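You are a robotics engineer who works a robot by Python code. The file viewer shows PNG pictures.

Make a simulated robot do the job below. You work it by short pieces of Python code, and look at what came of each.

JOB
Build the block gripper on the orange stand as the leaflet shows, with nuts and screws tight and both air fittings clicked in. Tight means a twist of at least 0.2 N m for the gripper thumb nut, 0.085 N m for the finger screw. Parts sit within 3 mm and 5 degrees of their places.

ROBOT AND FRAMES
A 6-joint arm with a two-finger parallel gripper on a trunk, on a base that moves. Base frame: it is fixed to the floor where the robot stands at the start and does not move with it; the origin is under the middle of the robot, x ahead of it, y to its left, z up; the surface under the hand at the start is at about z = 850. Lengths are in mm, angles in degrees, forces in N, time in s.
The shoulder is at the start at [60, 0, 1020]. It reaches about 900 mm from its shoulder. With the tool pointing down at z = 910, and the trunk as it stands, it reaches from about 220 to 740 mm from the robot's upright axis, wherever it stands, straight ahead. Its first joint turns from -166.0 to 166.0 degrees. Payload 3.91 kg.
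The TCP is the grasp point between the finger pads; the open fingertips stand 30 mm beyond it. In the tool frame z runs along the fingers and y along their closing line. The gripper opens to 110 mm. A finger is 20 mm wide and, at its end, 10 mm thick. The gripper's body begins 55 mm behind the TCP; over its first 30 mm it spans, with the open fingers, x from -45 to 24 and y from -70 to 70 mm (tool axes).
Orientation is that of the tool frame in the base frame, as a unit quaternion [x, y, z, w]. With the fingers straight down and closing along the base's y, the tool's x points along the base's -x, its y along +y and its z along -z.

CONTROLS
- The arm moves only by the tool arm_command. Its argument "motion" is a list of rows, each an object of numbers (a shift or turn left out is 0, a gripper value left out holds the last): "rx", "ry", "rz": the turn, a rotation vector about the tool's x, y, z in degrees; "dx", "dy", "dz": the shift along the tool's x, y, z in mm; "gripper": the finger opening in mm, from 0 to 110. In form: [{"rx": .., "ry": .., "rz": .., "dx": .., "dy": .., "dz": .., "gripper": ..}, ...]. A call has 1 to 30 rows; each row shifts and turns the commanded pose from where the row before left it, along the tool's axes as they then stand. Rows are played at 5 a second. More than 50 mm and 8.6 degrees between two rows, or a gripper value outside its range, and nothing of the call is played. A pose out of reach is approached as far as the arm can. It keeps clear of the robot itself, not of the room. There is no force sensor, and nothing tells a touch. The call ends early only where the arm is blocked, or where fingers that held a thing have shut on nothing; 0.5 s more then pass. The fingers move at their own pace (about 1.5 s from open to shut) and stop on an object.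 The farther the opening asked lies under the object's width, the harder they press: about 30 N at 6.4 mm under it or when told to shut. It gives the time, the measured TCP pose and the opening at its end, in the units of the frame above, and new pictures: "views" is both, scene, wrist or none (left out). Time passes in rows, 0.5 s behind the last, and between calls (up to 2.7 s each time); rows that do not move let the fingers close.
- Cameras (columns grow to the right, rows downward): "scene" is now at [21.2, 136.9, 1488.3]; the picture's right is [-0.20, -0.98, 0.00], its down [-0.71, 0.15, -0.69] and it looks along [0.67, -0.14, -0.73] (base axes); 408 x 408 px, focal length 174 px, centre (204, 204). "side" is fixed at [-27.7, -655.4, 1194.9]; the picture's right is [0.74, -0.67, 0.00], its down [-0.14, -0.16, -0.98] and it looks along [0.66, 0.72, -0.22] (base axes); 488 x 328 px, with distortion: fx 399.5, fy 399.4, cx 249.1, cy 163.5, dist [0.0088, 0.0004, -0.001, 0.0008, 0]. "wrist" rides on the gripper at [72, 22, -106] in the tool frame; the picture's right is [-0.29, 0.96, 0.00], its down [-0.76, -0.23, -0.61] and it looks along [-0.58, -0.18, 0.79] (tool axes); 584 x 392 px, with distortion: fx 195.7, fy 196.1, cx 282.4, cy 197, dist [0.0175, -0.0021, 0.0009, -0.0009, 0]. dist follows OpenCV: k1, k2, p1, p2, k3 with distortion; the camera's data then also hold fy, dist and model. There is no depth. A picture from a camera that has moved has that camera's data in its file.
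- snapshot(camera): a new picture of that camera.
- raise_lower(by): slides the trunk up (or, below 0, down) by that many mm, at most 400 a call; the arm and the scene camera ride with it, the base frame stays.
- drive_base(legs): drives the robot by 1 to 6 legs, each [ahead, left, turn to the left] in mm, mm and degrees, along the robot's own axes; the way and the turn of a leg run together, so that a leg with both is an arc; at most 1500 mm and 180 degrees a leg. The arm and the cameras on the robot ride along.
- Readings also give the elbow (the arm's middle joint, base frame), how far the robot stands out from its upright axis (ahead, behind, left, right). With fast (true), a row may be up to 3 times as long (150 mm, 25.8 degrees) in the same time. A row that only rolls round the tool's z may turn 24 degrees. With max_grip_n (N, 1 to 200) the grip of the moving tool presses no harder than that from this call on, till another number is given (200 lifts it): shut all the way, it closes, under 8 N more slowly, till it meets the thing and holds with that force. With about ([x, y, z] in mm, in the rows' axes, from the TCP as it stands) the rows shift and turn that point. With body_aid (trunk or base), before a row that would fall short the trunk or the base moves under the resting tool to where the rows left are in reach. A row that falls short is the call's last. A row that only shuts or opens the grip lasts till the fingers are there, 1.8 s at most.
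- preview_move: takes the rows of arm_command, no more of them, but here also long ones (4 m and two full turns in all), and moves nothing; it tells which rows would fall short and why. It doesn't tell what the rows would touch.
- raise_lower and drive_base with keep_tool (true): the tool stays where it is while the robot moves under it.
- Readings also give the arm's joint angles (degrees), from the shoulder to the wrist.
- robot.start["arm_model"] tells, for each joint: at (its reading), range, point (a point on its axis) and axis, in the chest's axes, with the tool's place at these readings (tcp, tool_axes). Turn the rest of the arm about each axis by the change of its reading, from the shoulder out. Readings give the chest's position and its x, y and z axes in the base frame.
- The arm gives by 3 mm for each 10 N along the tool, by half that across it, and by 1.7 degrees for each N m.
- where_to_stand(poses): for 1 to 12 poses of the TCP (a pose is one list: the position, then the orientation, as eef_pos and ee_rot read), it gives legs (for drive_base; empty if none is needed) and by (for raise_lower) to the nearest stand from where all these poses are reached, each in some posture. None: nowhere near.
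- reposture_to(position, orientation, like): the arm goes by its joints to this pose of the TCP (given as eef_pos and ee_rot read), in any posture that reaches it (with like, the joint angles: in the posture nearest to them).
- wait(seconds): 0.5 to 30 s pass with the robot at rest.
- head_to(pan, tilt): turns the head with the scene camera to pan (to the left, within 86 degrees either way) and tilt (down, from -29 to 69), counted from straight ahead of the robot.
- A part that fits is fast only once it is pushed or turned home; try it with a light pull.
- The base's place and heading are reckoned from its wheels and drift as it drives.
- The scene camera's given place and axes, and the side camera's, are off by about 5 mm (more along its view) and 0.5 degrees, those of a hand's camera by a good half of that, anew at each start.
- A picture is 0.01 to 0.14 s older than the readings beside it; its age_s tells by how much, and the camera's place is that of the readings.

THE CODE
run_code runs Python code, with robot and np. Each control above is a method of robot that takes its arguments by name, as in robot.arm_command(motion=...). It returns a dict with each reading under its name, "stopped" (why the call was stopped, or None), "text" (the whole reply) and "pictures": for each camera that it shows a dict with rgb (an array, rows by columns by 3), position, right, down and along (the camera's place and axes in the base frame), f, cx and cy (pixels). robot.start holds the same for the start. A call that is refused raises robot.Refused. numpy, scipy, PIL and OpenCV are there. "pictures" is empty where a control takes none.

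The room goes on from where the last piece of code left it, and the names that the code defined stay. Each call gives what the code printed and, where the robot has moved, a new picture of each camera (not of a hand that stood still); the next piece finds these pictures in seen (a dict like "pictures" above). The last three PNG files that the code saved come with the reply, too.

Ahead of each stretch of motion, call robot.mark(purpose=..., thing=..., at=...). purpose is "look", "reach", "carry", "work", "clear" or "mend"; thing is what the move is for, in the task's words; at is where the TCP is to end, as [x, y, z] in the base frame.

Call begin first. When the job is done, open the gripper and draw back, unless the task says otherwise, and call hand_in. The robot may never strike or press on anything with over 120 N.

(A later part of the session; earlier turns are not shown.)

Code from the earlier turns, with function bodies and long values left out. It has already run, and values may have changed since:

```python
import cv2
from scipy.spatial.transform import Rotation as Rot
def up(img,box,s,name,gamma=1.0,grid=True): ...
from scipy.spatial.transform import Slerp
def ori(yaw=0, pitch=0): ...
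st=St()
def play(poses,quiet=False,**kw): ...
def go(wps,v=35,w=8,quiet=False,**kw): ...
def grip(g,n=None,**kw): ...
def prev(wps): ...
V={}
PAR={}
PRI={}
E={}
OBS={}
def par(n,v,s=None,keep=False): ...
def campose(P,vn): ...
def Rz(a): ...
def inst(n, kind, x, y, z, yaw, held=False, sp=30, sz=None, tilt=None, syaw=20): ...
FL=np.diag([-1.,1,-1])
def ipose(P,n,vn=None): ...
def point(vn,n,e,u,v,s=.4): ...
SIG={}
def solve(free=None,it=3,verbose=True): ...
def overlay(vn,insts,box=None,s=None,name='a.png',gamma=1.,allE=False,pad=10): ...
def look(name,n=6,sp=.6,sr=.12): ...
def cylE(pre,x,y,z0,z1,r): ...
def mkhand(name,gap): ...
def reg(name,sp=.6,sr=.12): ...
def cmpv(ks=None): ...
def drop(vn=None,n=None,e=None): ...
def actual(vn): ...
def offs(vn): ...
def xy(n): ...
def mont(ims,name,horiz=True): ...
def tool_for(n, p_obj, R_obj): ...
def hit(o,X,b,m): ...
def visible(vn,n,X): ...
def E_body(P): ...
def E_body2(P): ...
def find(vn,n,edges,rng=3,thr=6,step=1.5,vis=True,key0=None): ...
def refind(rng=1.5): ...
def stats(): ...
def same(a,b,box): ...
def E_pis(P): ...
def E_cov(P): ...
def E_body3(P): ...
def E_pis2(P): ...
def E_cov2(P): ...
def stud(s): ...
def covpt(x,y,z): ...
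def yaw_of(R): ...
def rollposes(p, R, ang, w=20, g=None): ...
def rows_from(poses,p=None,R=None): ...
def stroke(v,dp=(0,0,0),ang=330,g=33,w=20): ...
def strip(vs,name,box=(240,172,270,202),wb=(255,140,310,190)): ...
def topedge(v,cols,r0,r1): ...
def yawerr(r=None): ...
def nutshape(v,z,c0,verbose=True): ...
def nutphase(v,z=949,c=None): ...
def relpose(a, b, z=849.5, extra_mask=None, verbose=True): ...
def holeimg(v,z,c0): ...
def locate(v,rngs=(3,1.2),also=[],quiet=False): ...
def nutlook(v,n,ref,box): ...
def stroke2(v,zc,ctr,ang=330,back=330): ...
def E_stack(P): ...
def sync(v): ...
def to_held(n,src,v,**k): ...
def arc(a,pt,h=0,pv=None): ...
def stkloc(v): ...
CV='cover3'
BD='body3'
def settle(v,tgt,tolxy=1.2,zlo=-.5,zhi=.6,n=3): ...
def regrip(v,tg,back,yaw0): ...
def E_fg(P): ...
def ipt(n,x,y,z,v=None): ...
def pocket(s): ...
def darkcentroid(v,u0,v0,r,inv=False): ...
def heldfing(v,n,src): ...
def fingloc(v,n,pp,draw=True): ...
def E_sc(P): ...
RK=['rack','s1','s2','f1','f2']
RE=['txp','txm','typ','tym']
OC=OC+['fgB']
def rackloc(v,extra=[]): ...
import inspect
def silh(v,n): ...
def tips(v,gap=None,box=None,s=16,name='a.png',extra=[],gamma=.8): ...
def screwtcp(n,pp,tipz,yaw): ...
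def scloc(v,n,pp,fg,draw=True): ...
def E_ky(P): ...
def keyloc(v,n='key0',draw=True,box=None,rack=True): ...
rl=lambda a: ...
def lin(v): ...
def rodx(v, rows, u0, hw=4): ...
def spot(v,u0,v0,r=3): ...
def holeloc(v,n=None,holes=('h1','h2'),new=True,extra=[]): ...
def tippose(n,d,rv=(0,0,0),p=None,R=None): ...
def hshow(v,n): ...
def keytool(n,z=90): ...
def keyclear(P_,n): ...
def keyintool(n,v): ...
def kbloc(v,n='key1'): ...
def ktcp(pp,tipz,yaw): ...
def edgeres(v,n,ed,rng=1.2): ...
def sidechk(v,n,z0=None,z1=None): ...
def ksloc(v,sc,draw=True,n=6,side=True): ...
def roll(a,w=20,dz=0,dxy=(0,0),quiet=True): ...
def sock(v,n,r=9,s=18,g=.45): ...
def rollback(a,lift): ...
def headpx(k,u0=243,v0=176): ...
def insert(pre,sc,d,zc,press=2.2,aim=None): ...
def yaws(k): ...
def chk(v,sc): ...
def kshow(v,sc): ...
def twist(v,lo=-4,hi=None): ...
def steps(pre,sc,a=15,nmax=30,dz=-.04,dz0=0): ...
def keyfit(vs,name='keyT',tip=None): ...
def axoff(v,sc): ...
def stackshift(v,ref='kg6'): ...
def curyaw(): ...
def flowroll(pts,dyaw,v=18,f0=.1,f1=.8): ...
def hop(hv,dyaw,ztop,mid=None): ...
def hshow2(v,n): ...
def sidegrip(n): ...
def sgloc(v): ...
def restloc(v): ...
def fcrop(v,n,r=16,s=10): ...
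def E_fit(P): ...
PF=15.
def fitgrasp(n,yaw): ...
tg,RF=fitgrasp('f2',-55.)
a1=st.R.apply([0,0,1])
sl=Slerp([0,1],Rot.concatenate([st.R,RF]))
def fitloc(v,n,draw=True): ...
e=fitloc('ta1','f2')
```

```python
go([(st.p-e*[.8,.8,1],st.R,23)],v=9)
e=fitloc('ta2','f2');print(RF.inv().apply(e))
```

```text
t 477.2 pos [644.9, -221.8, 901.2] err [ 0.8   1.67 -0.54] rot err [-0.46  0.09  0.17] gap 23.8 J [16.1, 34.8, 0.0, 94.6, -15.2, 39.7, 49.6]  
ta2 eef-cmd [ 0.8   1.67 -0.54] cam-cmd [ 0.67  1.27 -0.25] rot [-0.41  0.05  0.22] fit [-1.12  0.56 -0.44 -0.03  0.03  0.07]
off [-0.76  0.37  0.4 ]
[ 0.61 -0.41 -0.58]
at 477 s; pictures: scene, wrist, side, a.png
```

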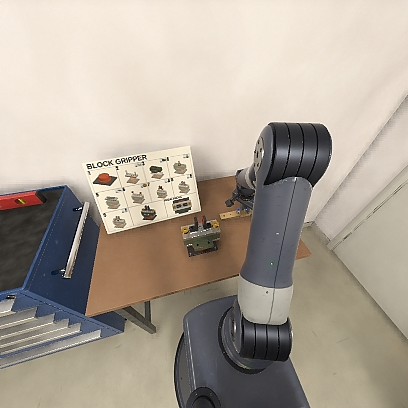

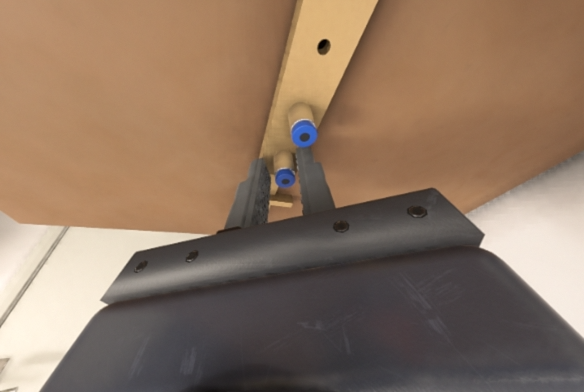

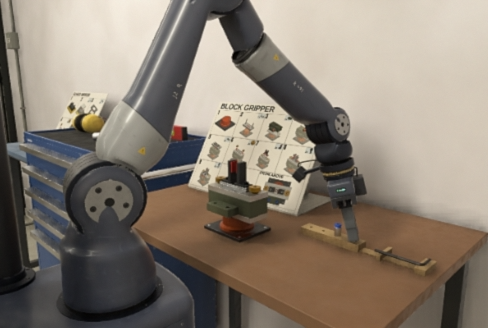

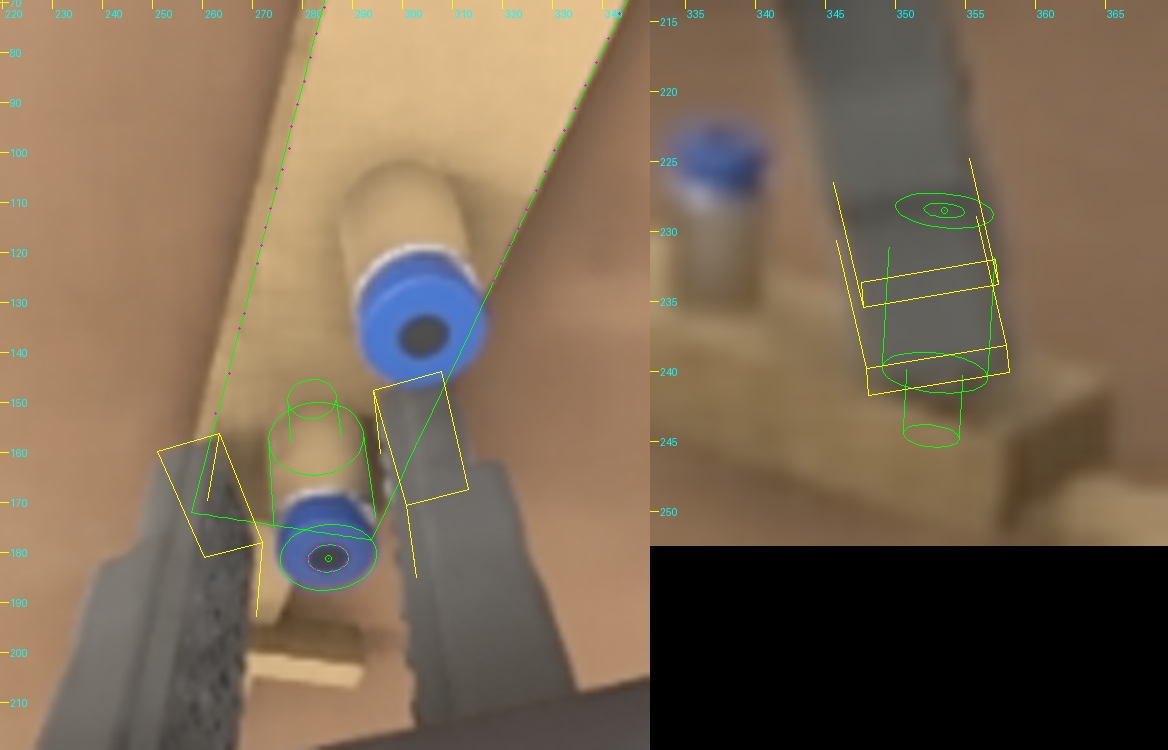

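```python
grip(0)
fitloc('ta3','f2',False);assert 11<st.last['finger_gap']<17
to_held('f2H','f2','ta3',sp=.6,sz=.8,tilt=1.,syaw=.01);print(ipose(PAR,'f2H')[0]);PAR['f2H.y']=0;PRI['f2H.y']=(0,.3)
PL=ipt(BD,PAR['bd.px'],PAR['bd.py'],PAR['bd.lh']);PRt=ipt(BD,-PAR['bd.px'],PAR['bd.py'],PAR['bd.lh']);print(PL,PRt)
robot.mark(purpose='carry',thing='first air fitting',at=[float(PL[0]-7.8),float(PL[1]),float(PL[2]+36)])
go([(st.p+[0,0,36],st.R)],v=9);RK.remove('f2')
fitloc('ta4','f2H',False)
mont([overlay('ta4',['f2H'],box=[260,115,305,195],s=10,name=None,allE=True,gamma=.8),up(V['ta4']['rgb'],[260,115,305,195],10,None,.8),overlay('ta4_s',['f2H'],s=18,name=None,allE=True,gamma=.8,pad=12)],'a.png')
```

```text
t 478.0 pos [644.9, -221.9, 902.4] err [0.8  1.57 0.66] rot err [ 0.09 -0.05  0.38] gap 13.3 J [16.4, 34.7, 0.0, 94.5, -14.3, 39.7, 48.6]  
ta3 eef-cmd [0.8  1.57 0.66] cam-cmd [ 1.38  1.08 -0.09] rot [ 0.04 -0.06  0.32] fit [ 0.53  0.03 -3.41 -0.04  0.05 -0.01]
off [ 1.6  -0.35 -2.41]
[ 4.19 -1.15 -9.68]
[490.44  28.59 919.51] [491.79 -13.33 919.51]
t 479.6 pos [644.5, -222.7, 936.7] err [ 0.4   0.77 -1.04] rot err [ 0.19 -0.1   0.4 ] gap 13.3 J [16.5, 30.8, 0.0, 92.8, -12.9, 45.2, 46.6]  
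ta4 eef-cmd [ 0.4   0.77 -1.04] cam-cmd [-1.38 -0.16  0.47] rot [0.08 0.04 0.31] fit [ 0.4   0.55 -0.42  0.02 -0.02  0.02]
off [-1.3  -1.07 37.15]
at 480 s; pictures: scene, wrist, side, a.png
```

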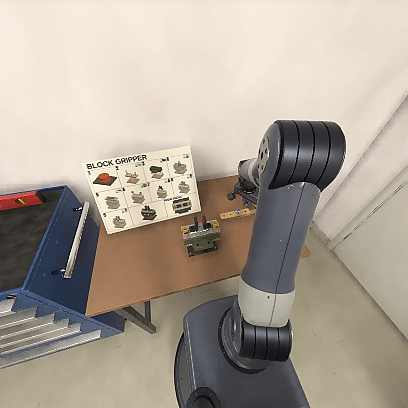

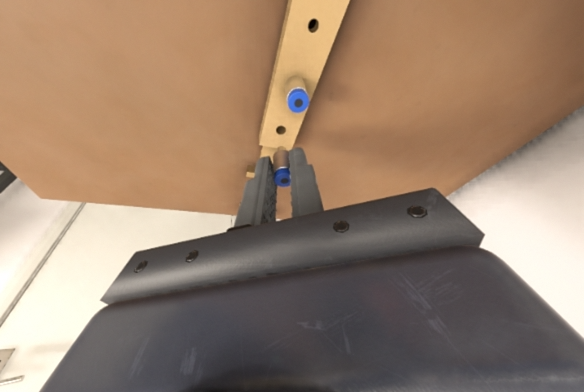

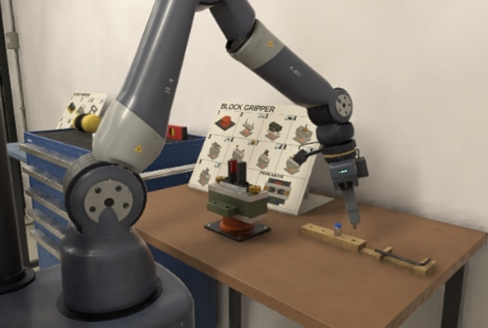

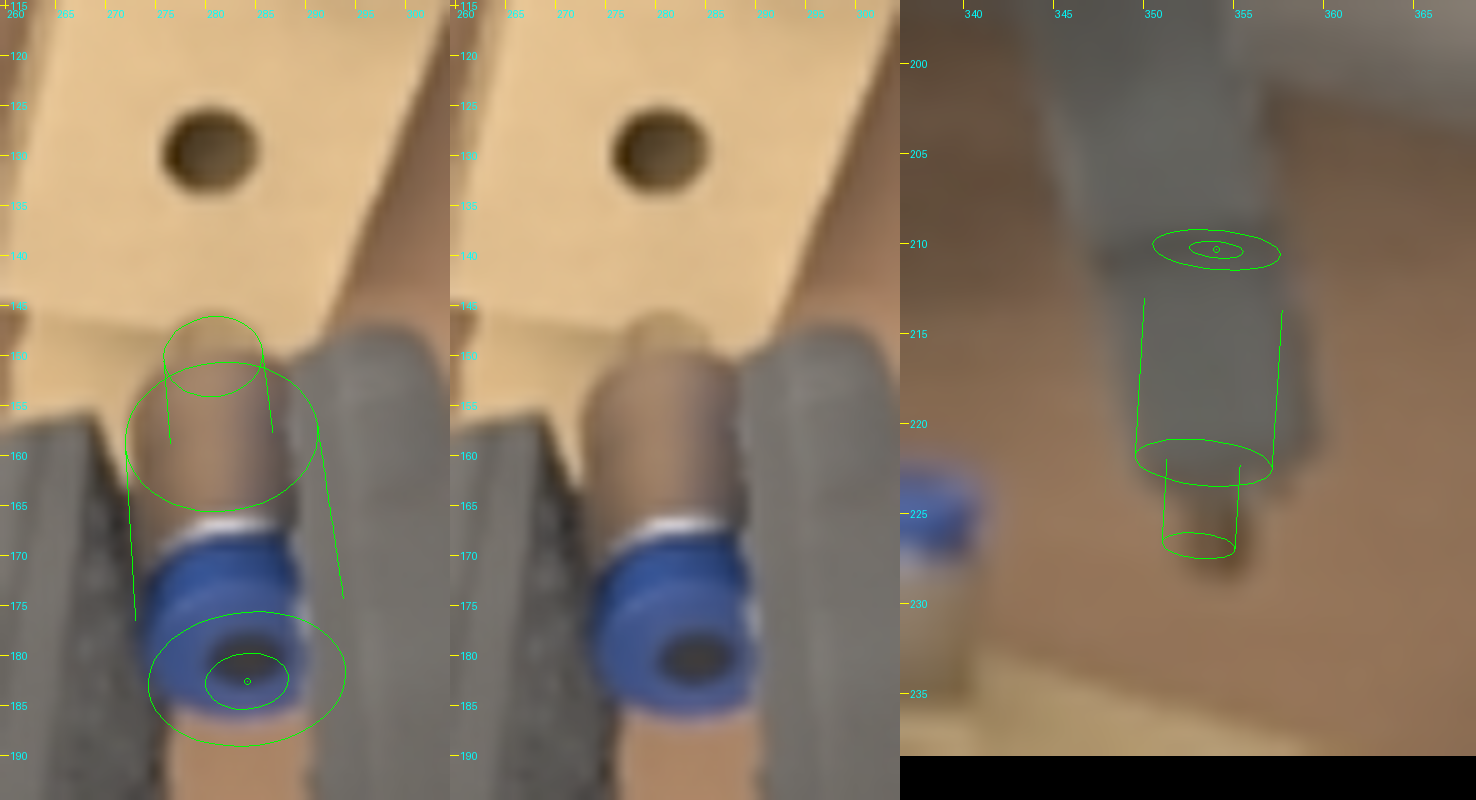

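```python
to_held('f2H','f2','ta2',sp=.6,sz=.6,tilt=1.,syaw=.01);print(ipose(PAR,'f2H')[0]);PAR['f2H.y']=0;PRI['f2H.y']=(0,.3)
def arc_near(v,n,half=.17):
    p,R=ipose(PAR,n,v);c=(campose(PAR,v)[0]-p)@R;a=np.arctan2(c[1],c[0])/2/np.pi;return a-half,a+half
def heldfit(v,n,free=[]):
    for rng in(1.5,1):
        find(v,n,['in',('low',*arc_near(v,n)),('tip',*arc_near(v,n))],rng,thr=4,vis=False,step=1)
        find(v+'_s',n,[('sl',.1,.7),('sr',.1,.7),('tip',*arc_near(v+'_s',n,.1))],rng,thr=4,vis=False)
        solve([n+'.','v_'+v+'.']+free,verbose=False)
    print({k:(round(float(PAR[k]),2),round(float(SIG[k]),2)) for k in PAR if k.startswith((n+'.','ft.'))})
    mont([overlay(v,[n],box=[260,115,305,195],s=10,name=None,allE=True,gamma=.8),tips(v+'_s',extra=[n],s=18,name=None,gamma=.8)],'a.png')
heldfit('ta4','f2H',['ft.L','ft.s','ft.b'])
```

```text
[  5.28   0.43 -12.93]
Traceback (most recent call last):
  File "code177", line 11, in <module>
    heldfit('ta4','f2H',['ft.L','ft.s','ft.b'])
    ~~~~~~~^^^^^^^^^^^^^^^^^^^^^^^^^^^^^^^^^^^^
  File "code177", line 9, in heldfit
    print({k:(round(float(PAR[k]),2),round(float(SIG[k]),2)) for k in PAR if k.startswith((n+'.','ft.'))})
                                                 ~~~^^^
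KeyError: 'ft.H'
at 480 s; pictures: none, as the robot has not moved
```

```python
SIG['ft.H']=.3
heldfit('ta4','f2H',['ft.L','ft.s','ft.b'])
```

```text
{'ft.R': (6.92, 0.08), 'ft.r': (2.89, 0.04), 'ft.b': (7.59, 0.22), 'ft.H': (25.3, 0.3), 'ft.s': (4.0, 0.21), 'ft.L': (9.3, 0.52), 'f2H.x': (4.83, 0.27), 'f2H.y': (-0.1, 0.21), 'f2H.yaw': (0.0, 0.01), 'f2H.z': (-13.46, 0.41), 'f2H.ta': (-0.53, 0.5), 'f2H.tb': (-0.43, 0.66)}
at 480 s; pictures: a.png
```

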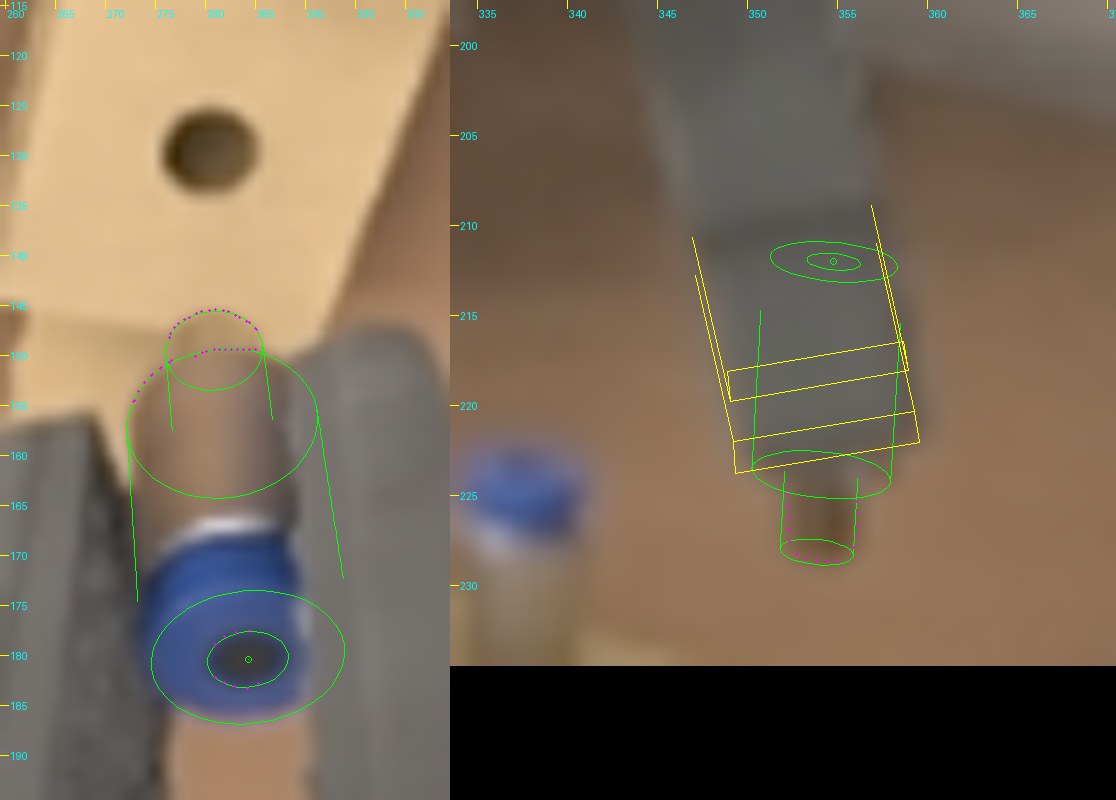

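```python
def fittool(n,port,h,yaw=2.3):
    ph,Rh=ipose(PAR,n);Rw=ori(yaw,PF).as_matrix()@FL@Rh;a=np.degrees(np.arctan2(Rw[1,0],Rw[0,0]))
    return tool_for(n,port+[0,0,h+PAR['ft.H']+PAR['ft.L']],Rz(a))
sync('ta4')
hv,RP=fittool('f2H',PL,10.);print(hv,np.degrees((RP*ori(2.3,PF).inv()).as_rotvec()))
W=[([625,-212,975],ori(-48,PF)),([545,-155,1020],ori(-25,PF)),([478,-70,1028],ori(-5,PF)),(hv+[-6,-12,32],RP),(hv+[-2,0,12],RP),(hv,RP)]
prev(W+[(hv-[0,0,30],RP)])
go(W,v=22,w=8)
def portloc(v,n,port,draw=True):
    look(v);V[v]['occ']=OC+[n];locate(v,quiet=True)
    for rng in(1.5,1.1):
        for m in('nutR3','nutL'): find(v,m,['top'],rng)
        solve(['v_'+v+'.'],verbose=False)
    d=ipt(n,0,0,-PAR['ft.H']-PAR['ft.L'],v)-port;R=ipose(PAR,n,v)[1];print(v,'tip-port',d,'axis',np.degrees(R[:2,2]),'offs',offs(v),'read',V[v]['tp']-V[v]['cmdp'],'gap',V[v]['gap'],'stack',stackshift(v,'ta4')[0])
    if draw: mont([overlay(v,[n,CV,BD,'nutR3','nutL','stand'],box=[170,70,400,230],s=3,name=None,gamma=.7),overlay(v,[n,BD],box=[262,125,302,192],s=10,name=None,allE=True,gamma=.6),overlay(v+'_s',[n],s=14,name=None,allE=True,gamma=.7,pad=12)],'a.png')
    return d
d=portloc('tb1','f2H',PL)
```

```text
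[482.33  28.32 975.88] [ 0.19  0.13 -0.  ]
every row is in reach
t 484.0 pos [482.3, 29.5, 972.8] err [-0.03  1.18 -3.08] rot err [-0.36 -0.19 -0.13] gap 13.3 J [-21.7, 1.4, 0.0, 122.8, -7.7, 41.9, 24.8]  
tb1 tip-port [-0.44  1.88  6.43] axis [-0.21  0.43] offs [-0.62  2.25 -3.6 ] read [-0.03  1.18 -3.08] gap 13.3 stack [0. 0.]
at 484 s; pictures: scene, wrist, side, a.png
```

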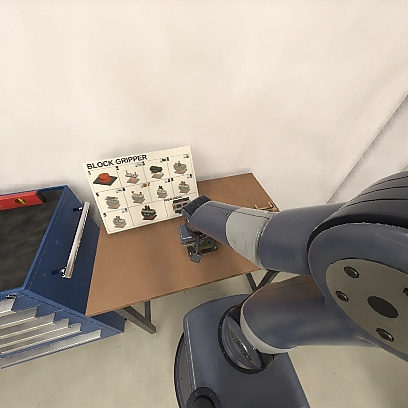

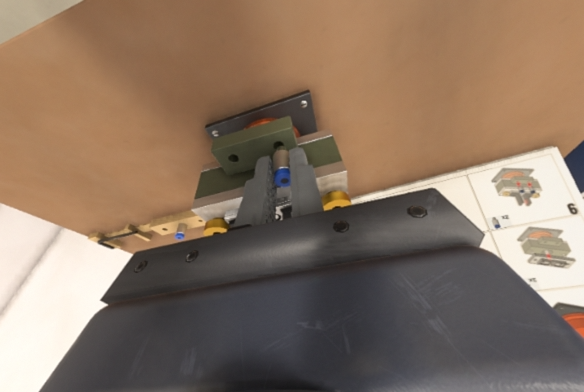

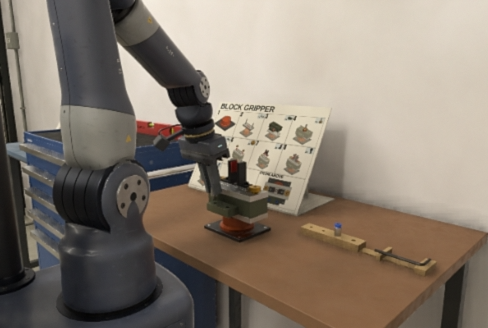

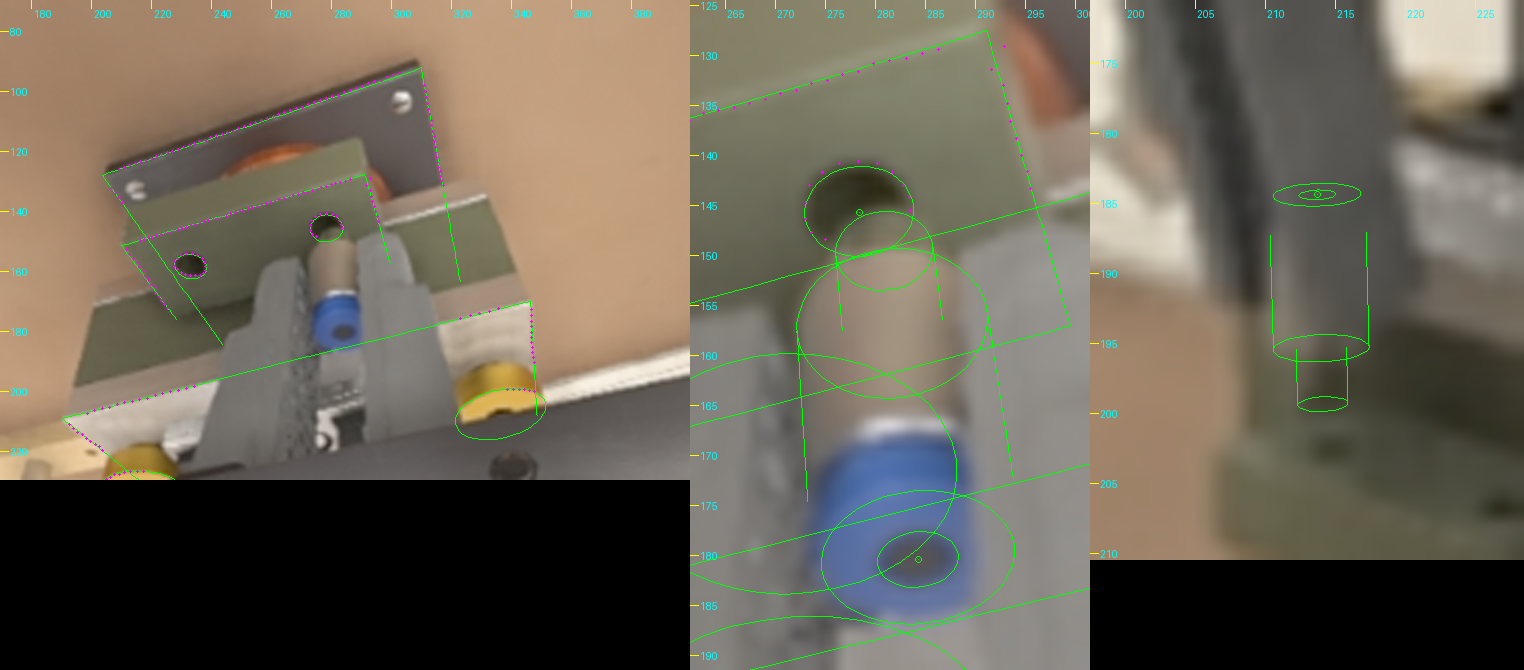

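```python
play([(st.p+[.1,-1.45,-4.2],st.R,None)],quiet=True)
d=portloc('tb2','f2H',PL);e=np.array([-.25,0])-d[:2]
if np.linalg.norm(e)<1.1:
    p0=st.p+[*(e*.6),0]
    play([(p0+[0,0,-1.5],st.R,None),(p0+[0,0,-d[2]-3.5],st.R,None)],quiet=True)
    d=portloc('tb3','f2H',PL)
```

```text
tb2 tip-port [0.37 0.11 3.15] axis [-0.21  0.33] offs [ 0.1   1.86 -2.67] read [ 1.07  2.03 -3.08] gap 13.3 stack [0. 0.]
tb3 tip-port [ 1.17  0.23 -2.79] axis [-0.26  0.39] offs [ 1.23  2.09 -1.97] read [ 1.84  2.8  -2.63] gap 13.3 stack [0. 0.]
at 485 s; pictures: scene, wrist, side, a.png
```

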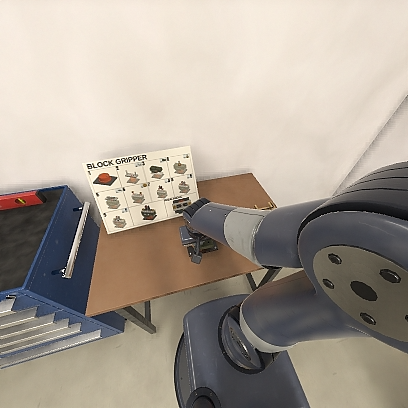

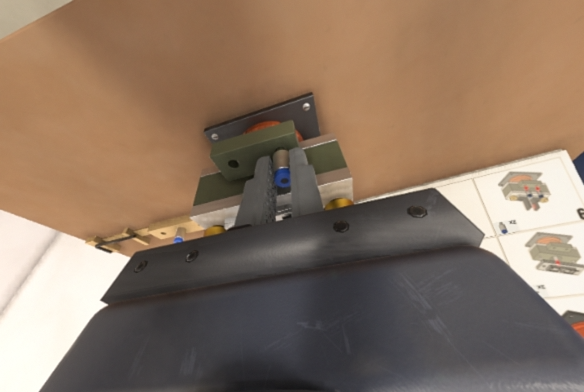

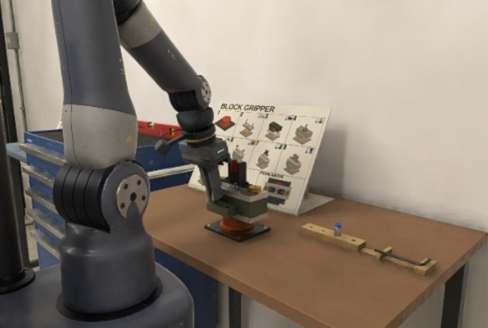

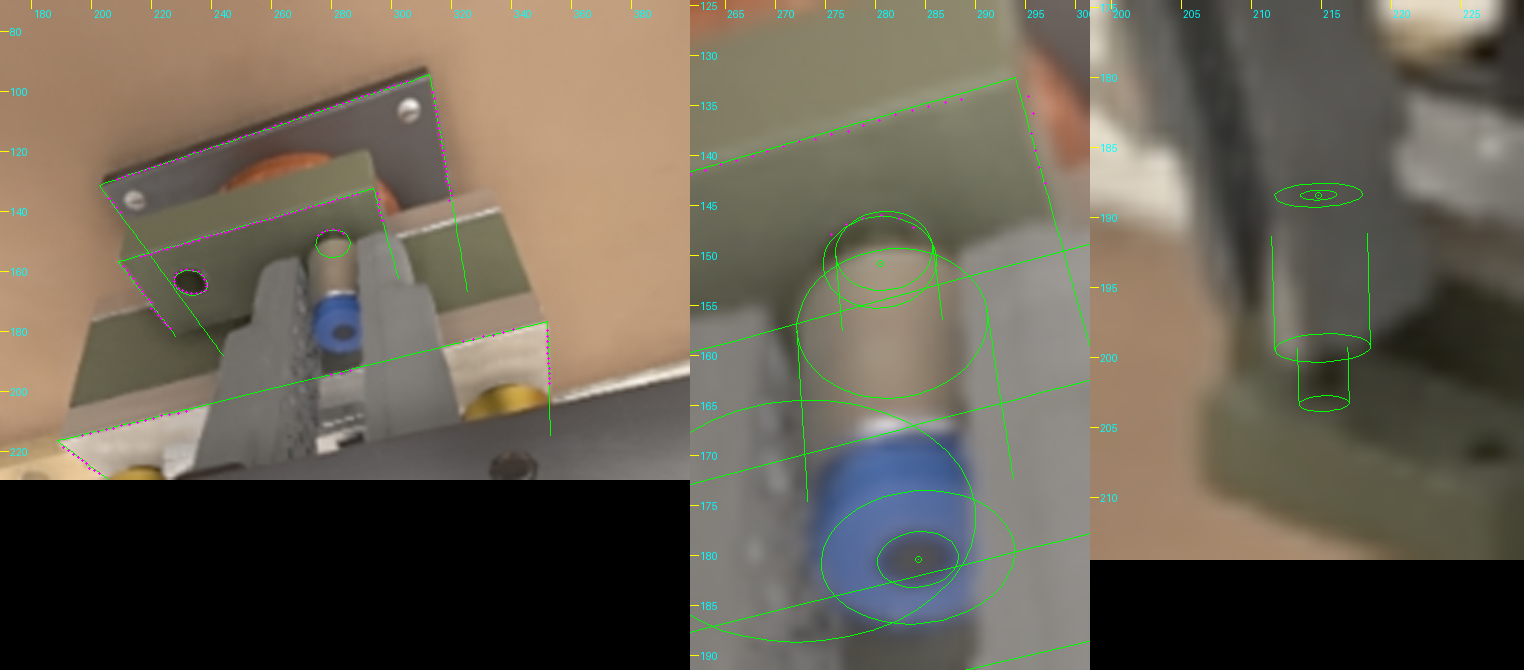

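```python
robot.mark(purpose='work',thing='first air fitting, press until it clicks',at=[482.5,28.4,956.])
def tshift(v,ref,b):
    A,B=[cv2.GaussianBlur(V[k]['rgb'].astype(np.float32).mean(2),(0,0),.6) for k in(ref,v)];A=A[b[1]:b[3],b[0]:b[2]];B=B[b[1]-6:b[3]+6,b[0]-6:b[2]+6]
    r=cv2.matchTemplate(cv2.resize(B,None,fx=10,fy=10,interpolation=cv2.INTER_CUBIC),cv2.resize(A,None,fx=10,fy=10,interpolation=cv2.INTER_CUBIC),cv2.TM_CCOEFF_NORMED);return (np.array(cv2.minMaxLoc(r)[3])-60)/10
def pchk(v,n,port,ref):
    d=portloc(v,n,port);print('   nut px',tshift(v+'_s','ta4_s',(247,183,263,196)),'cap in hand px',tshift(v,ref,(277,165,288,185)));return d
p0=st.p.copy()
play([(p0+[0,0,-z],st.R,None) for z in(3,6,8.5)],quiet=True)
d=pchk('tb4','f2H',PL,'tb1')
```

```text
tb4 tip-port [  1.05  -0.26 -10.06] axis [-0.18  0.39] offs [ 1.18  1.62 -0.73] read [ 0.54  1.4  -1.43] gap 13.4 stack [0. 0.]
   nut px [-0.2  0. ] cap in hand px [-0.3 -0.1]
at 486 s; pictures: scene, wrist, side, a.png
```

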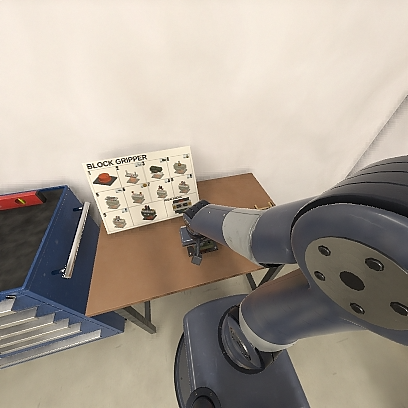

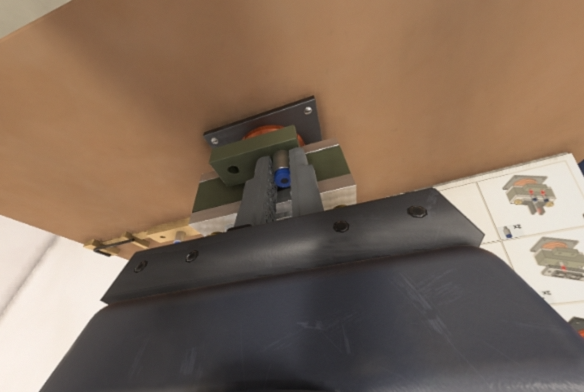

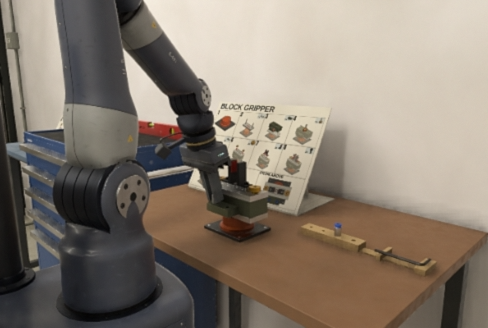

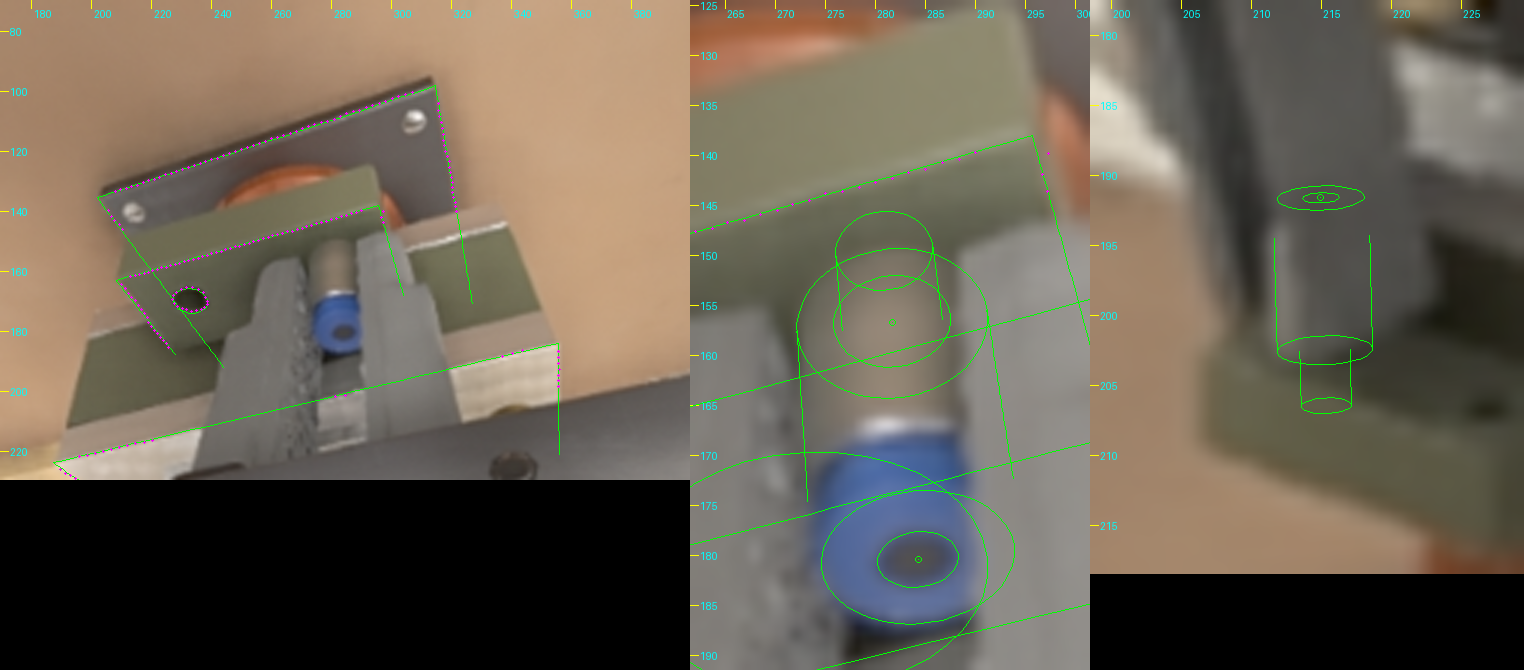

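```python
p0=st.p.copy()
play([(p0+[.1,0,-1.8],st.R,None),(p0+[.25,0,-3.5],st.R,None)],quiet=True)
d=pchk('tb5','f2H',PL,'tb1')
mont([up(V[k+'_s']['rgb'],(198,140,278,230),7,None,.7) for k in('tb4','tb5')],'b.png')
```

```text
tb5 tip-port [  1.11  -0.32 -10.13] axis [-0.28  0.29] offs [0.9  1.47 2.69] read [0.19 1.4  2.07] gap 13.4 stack [0. 0.]
   nut px [-0.1  0. ] cap in hand px [-0.2 -0.1]
at 487 s; pictures: scene, wrist, side, a.png, b.png
```

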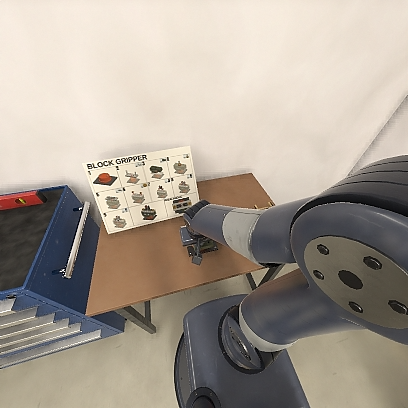

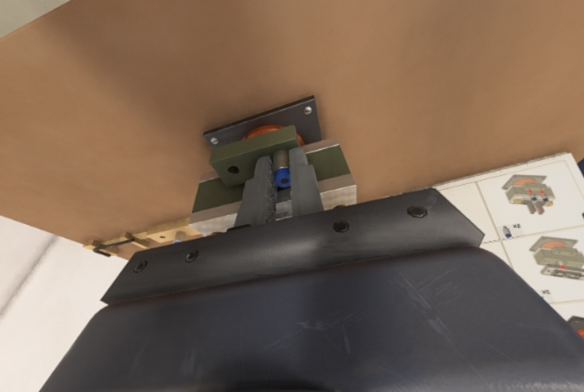

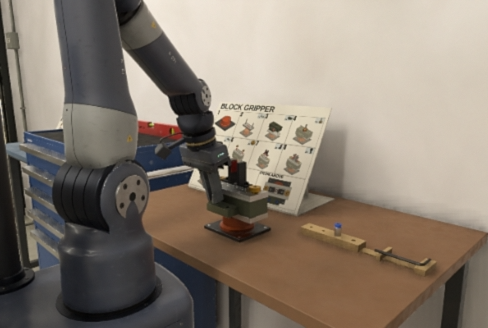

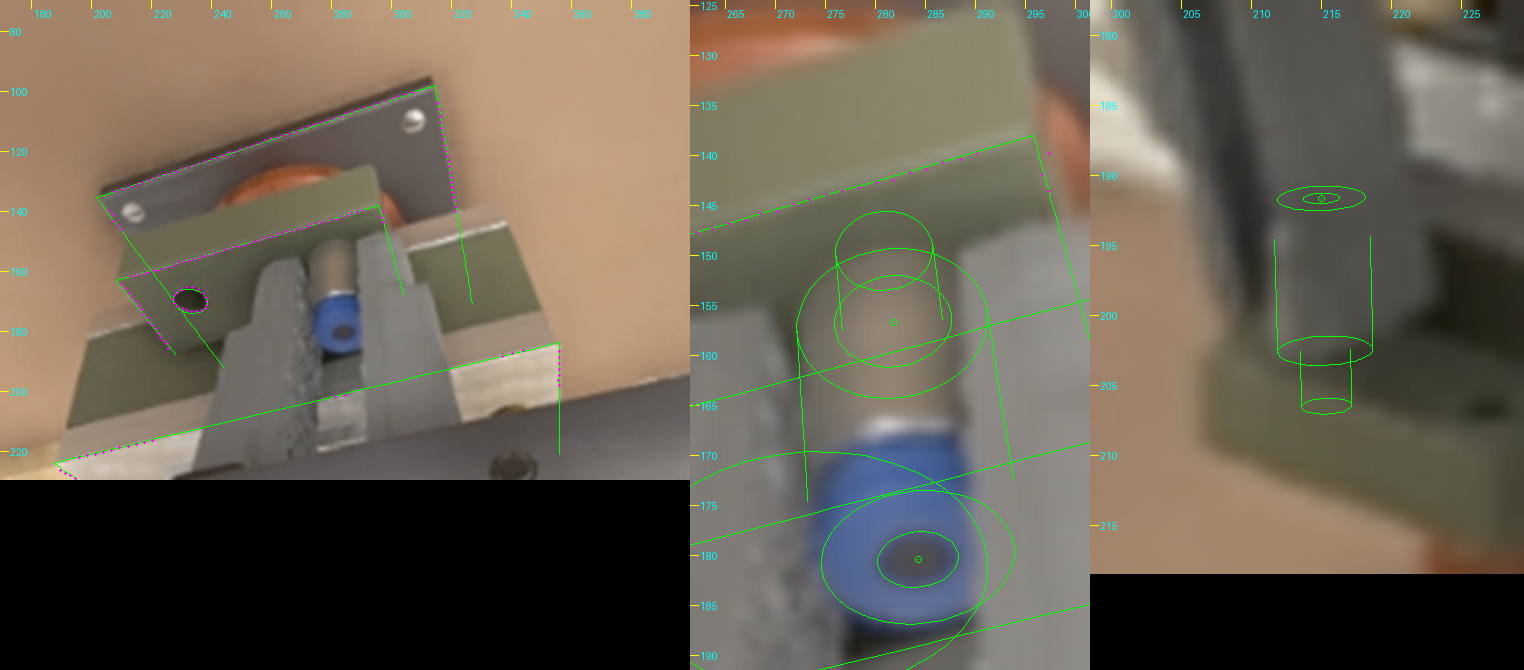

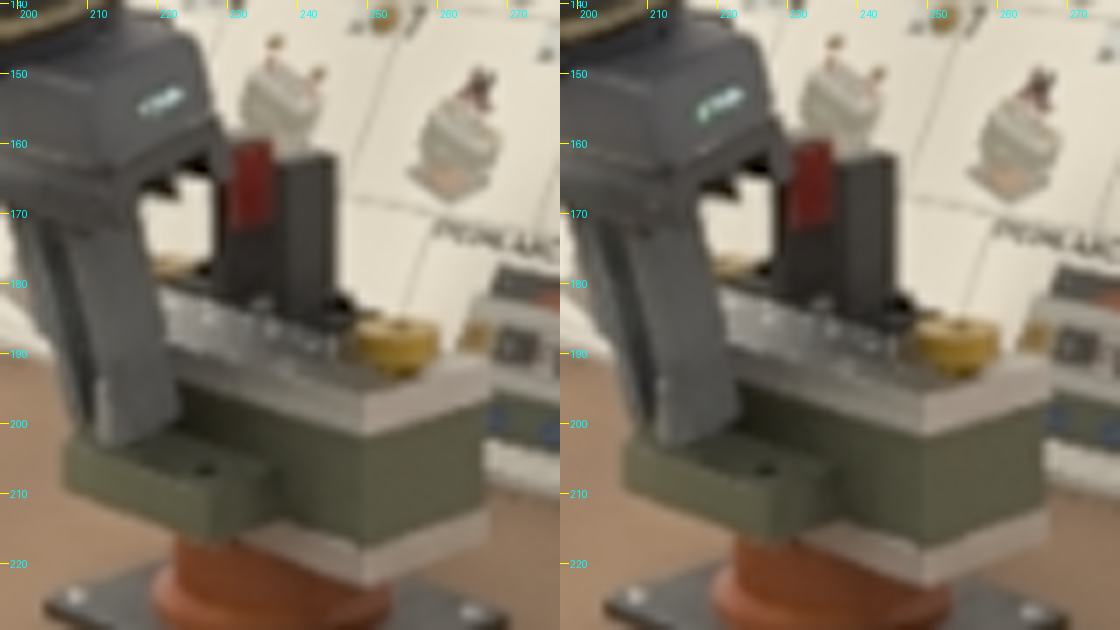

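```python
robot.mark(purpose='work',thing='first air fitting, light pull to check it',at=[482.5,28.4,959.])
p0=st.p.copy();pPress=p0.copy()
play([(p0+[-.1,0,3],st.R,None),(p0+[-.25,0,6],st.R,None),(p0+[-.25,0,8],st.R,None)],quiet=True)
d=pchk('tb6','f2H',PL,'tb1');print('ledge in wrist px',tshift('tb6','tb5',(222,150,250,178)))
mont([up(V[k+'_s']['rgb'],(198,140,278,230),7,None,.7) for k in('tb5','tb6')],'b.png')
```

```text
tb6 tip-port [  0.96  -0.4  -10.01] axis [-0.    0.38] offs [ 1.23  1.46 -5.15] read [ 0.54  1.2  -5.73] gap 13.8 stack [0. 0.]
   nut px [-0.2  0. ] cap in hand px [-0.2 -0.1]
ledge in wrist px [0. 0.]
at 488 s; pictures: scene, wrist, side, a.png, b.png
```

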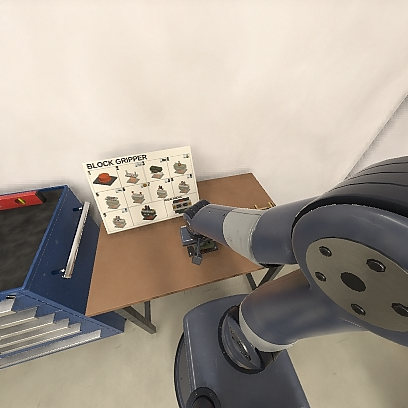

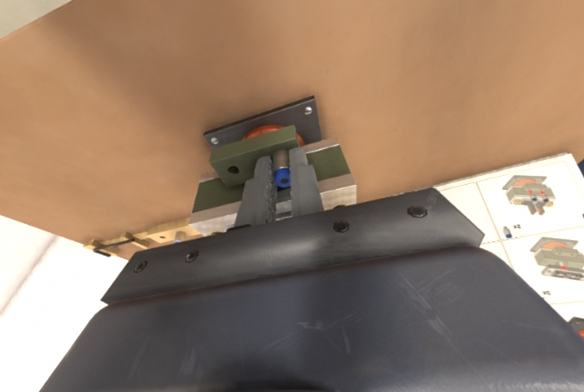

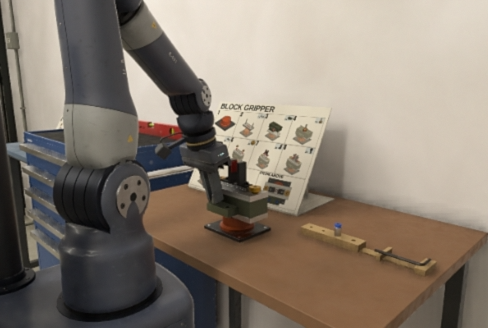

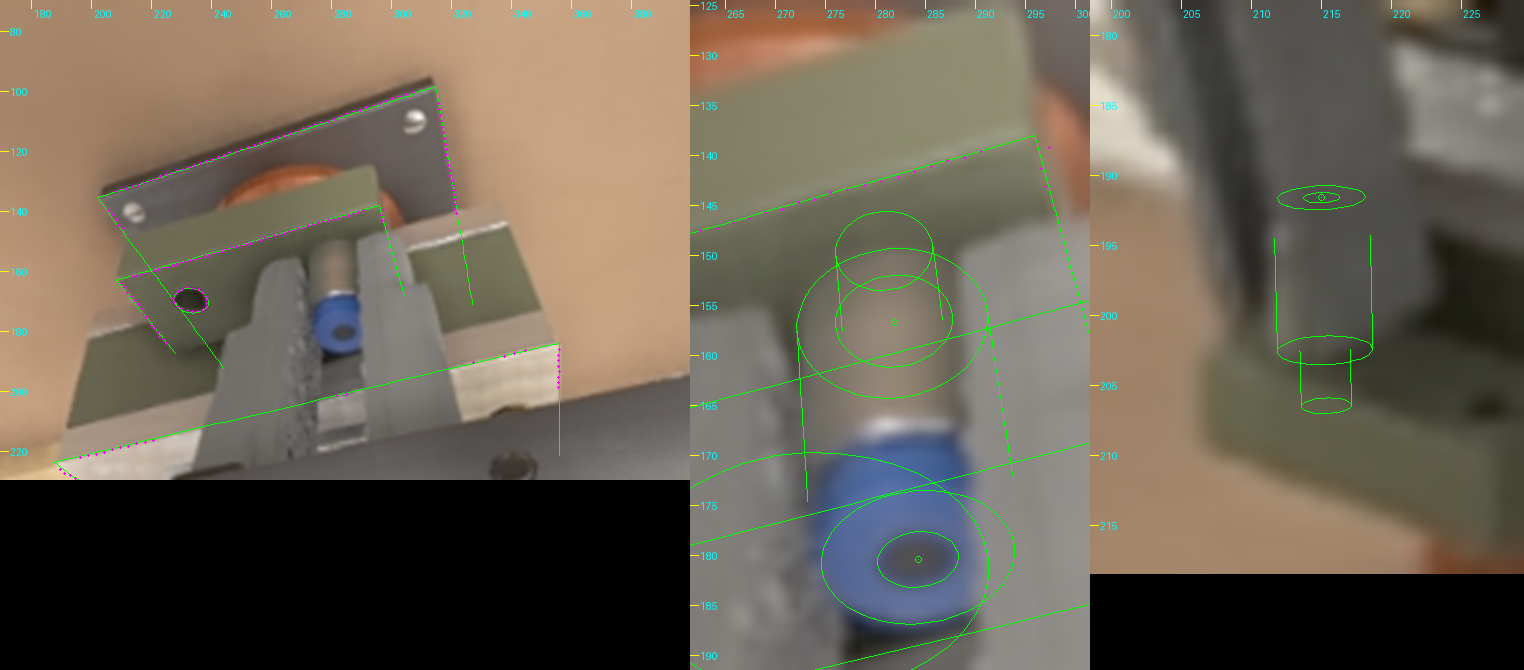

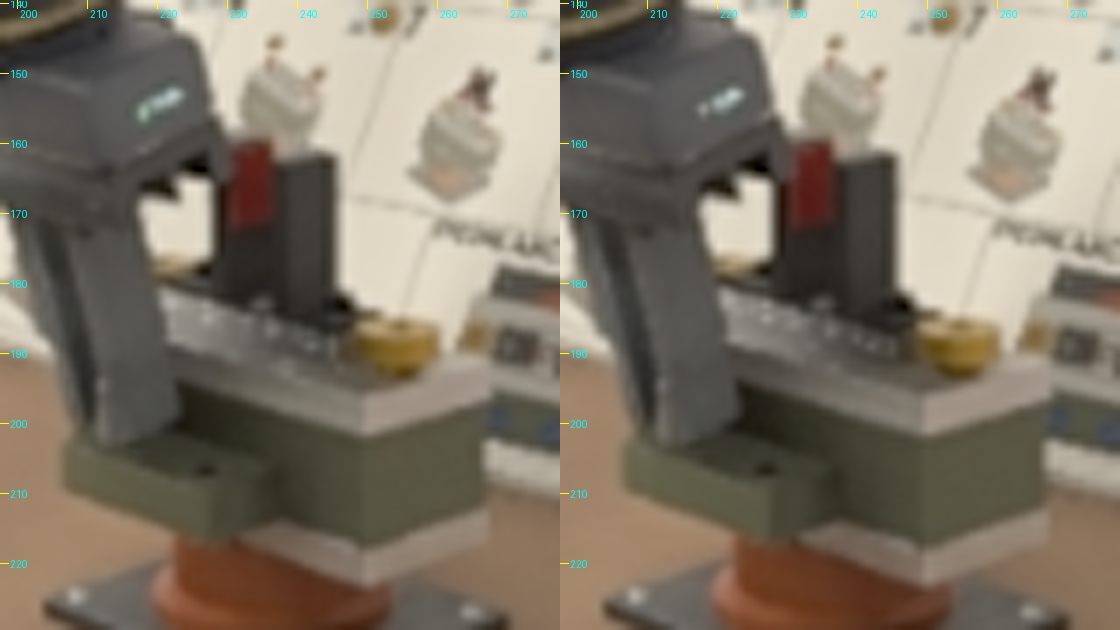

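```python
robot.mark(purpose='clear',thing='first air fitting',at=[476.,20.,1000.])
play([(st.p,st.R,25)],quiet=True)
d=portloc('tb7','f2H',PL);print('spring-back',actual('tb7')[0]-actual('tb6')[0],Rot.from_matrix(actual('tb7')[1]@actual('tb6')[1].T).as_rotvec(degrees=True))
inst('fL','fit',*(PL+[0,0,PAR['ft.H']]),0,sp=1,sz=2,syaw=.01)
mont([overlay('tb7',['fL',BD],box=[255,125,310,192],s=10,name=None,allE=True,gamma=.6),overlay('tb7_s',['fL'],s=14,name=None,allE=True,gamma=.7,pad=12)],'b.png')
```

```text
tb7 tip-port [ 0.68 -0.32 -6.88] axis [-0.12  0.31] offs [ 0.85  1.47 -2.04] read [ 1.84  2.8  -1.63] gap 24.8 stack [0. 0.]
spring-back [-0.37  0.01  3.11] [ 0.07 -0.11  0.02]
at 488 s; pictures: scene, wrist, side, a.png, b.png
```

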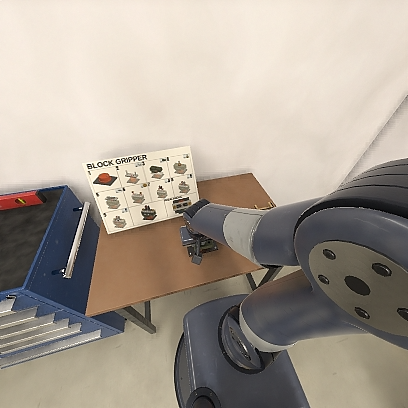

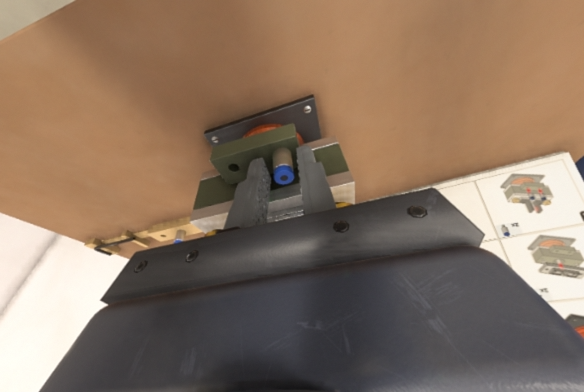

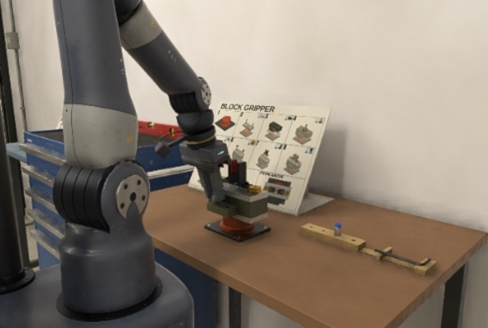

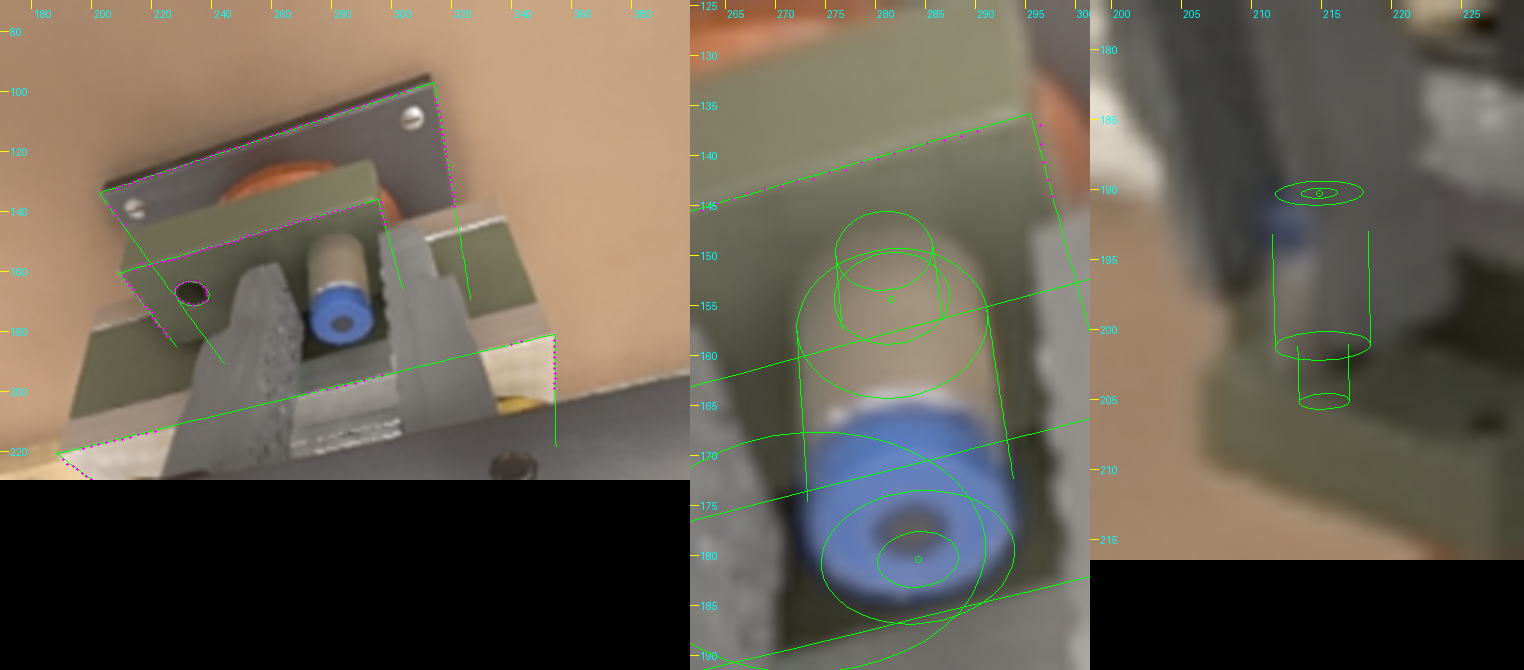

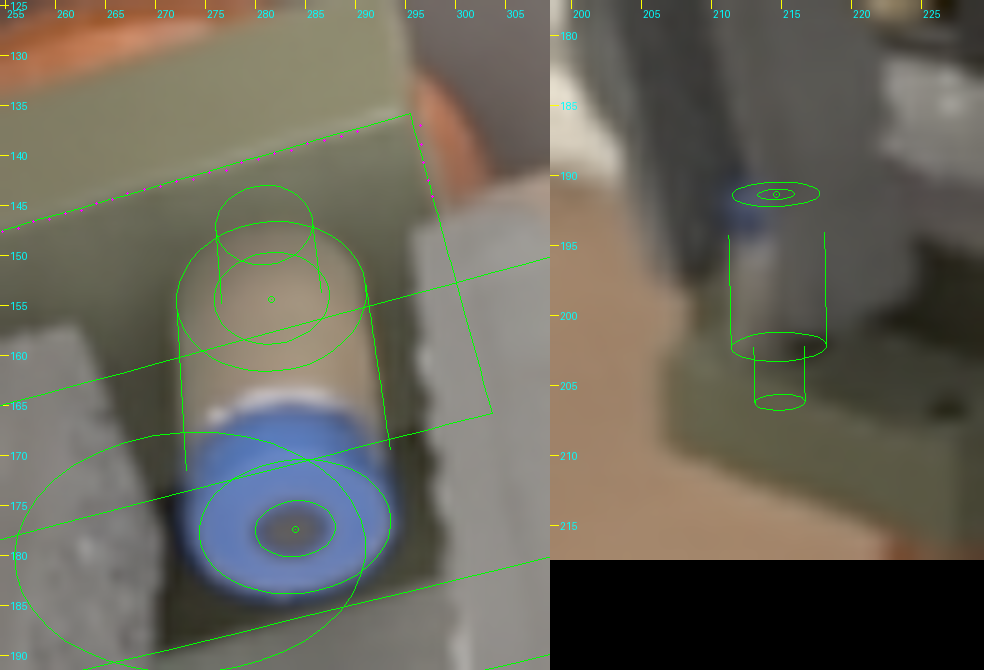

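```python
OC.append('fL')
sync('tb7');st.R=RP
tg,RF=fitgrasp('f1',2.3)
robot.mark(purpose='reach',thing='second air fitting',at=[float(x) for x in tg])
go([(st.p+[-5,0,38],RF),([478,-65,1022],RF),([550,-155,1010],RF),(tg+[-10,2,58],RF),(tg+[0,0,31],RF,28)],v=24,w=8)
e=fitloc('tc1','f1');up(V['tc1_s']['rgb'],(200,150,275,245),8,'b.png',.65)
```

```text
t 492.0 pos [640.7, -193.9, 935.0] err [ 1.6  -3.3   3.22] rot err [ 0.04 -0.06  0.02] gap 27.6 J [19.6, 28.7, 0.0, 97.1, 8.5, 40.6, -27.5]  
tc1 eef-cmd [ 1.6  -3.3   3.22] cam-cmd [ 0.23 -2.13  2.77] rot [ 0.05  0.05 -0.08] fit [-0.72 -1.04 -0.48 -0.06  0.03 -0.01]
off [-0.48 -3.18 33.29]
at 492 s; pictures: scene, wrist, side, a.png, b.png
```

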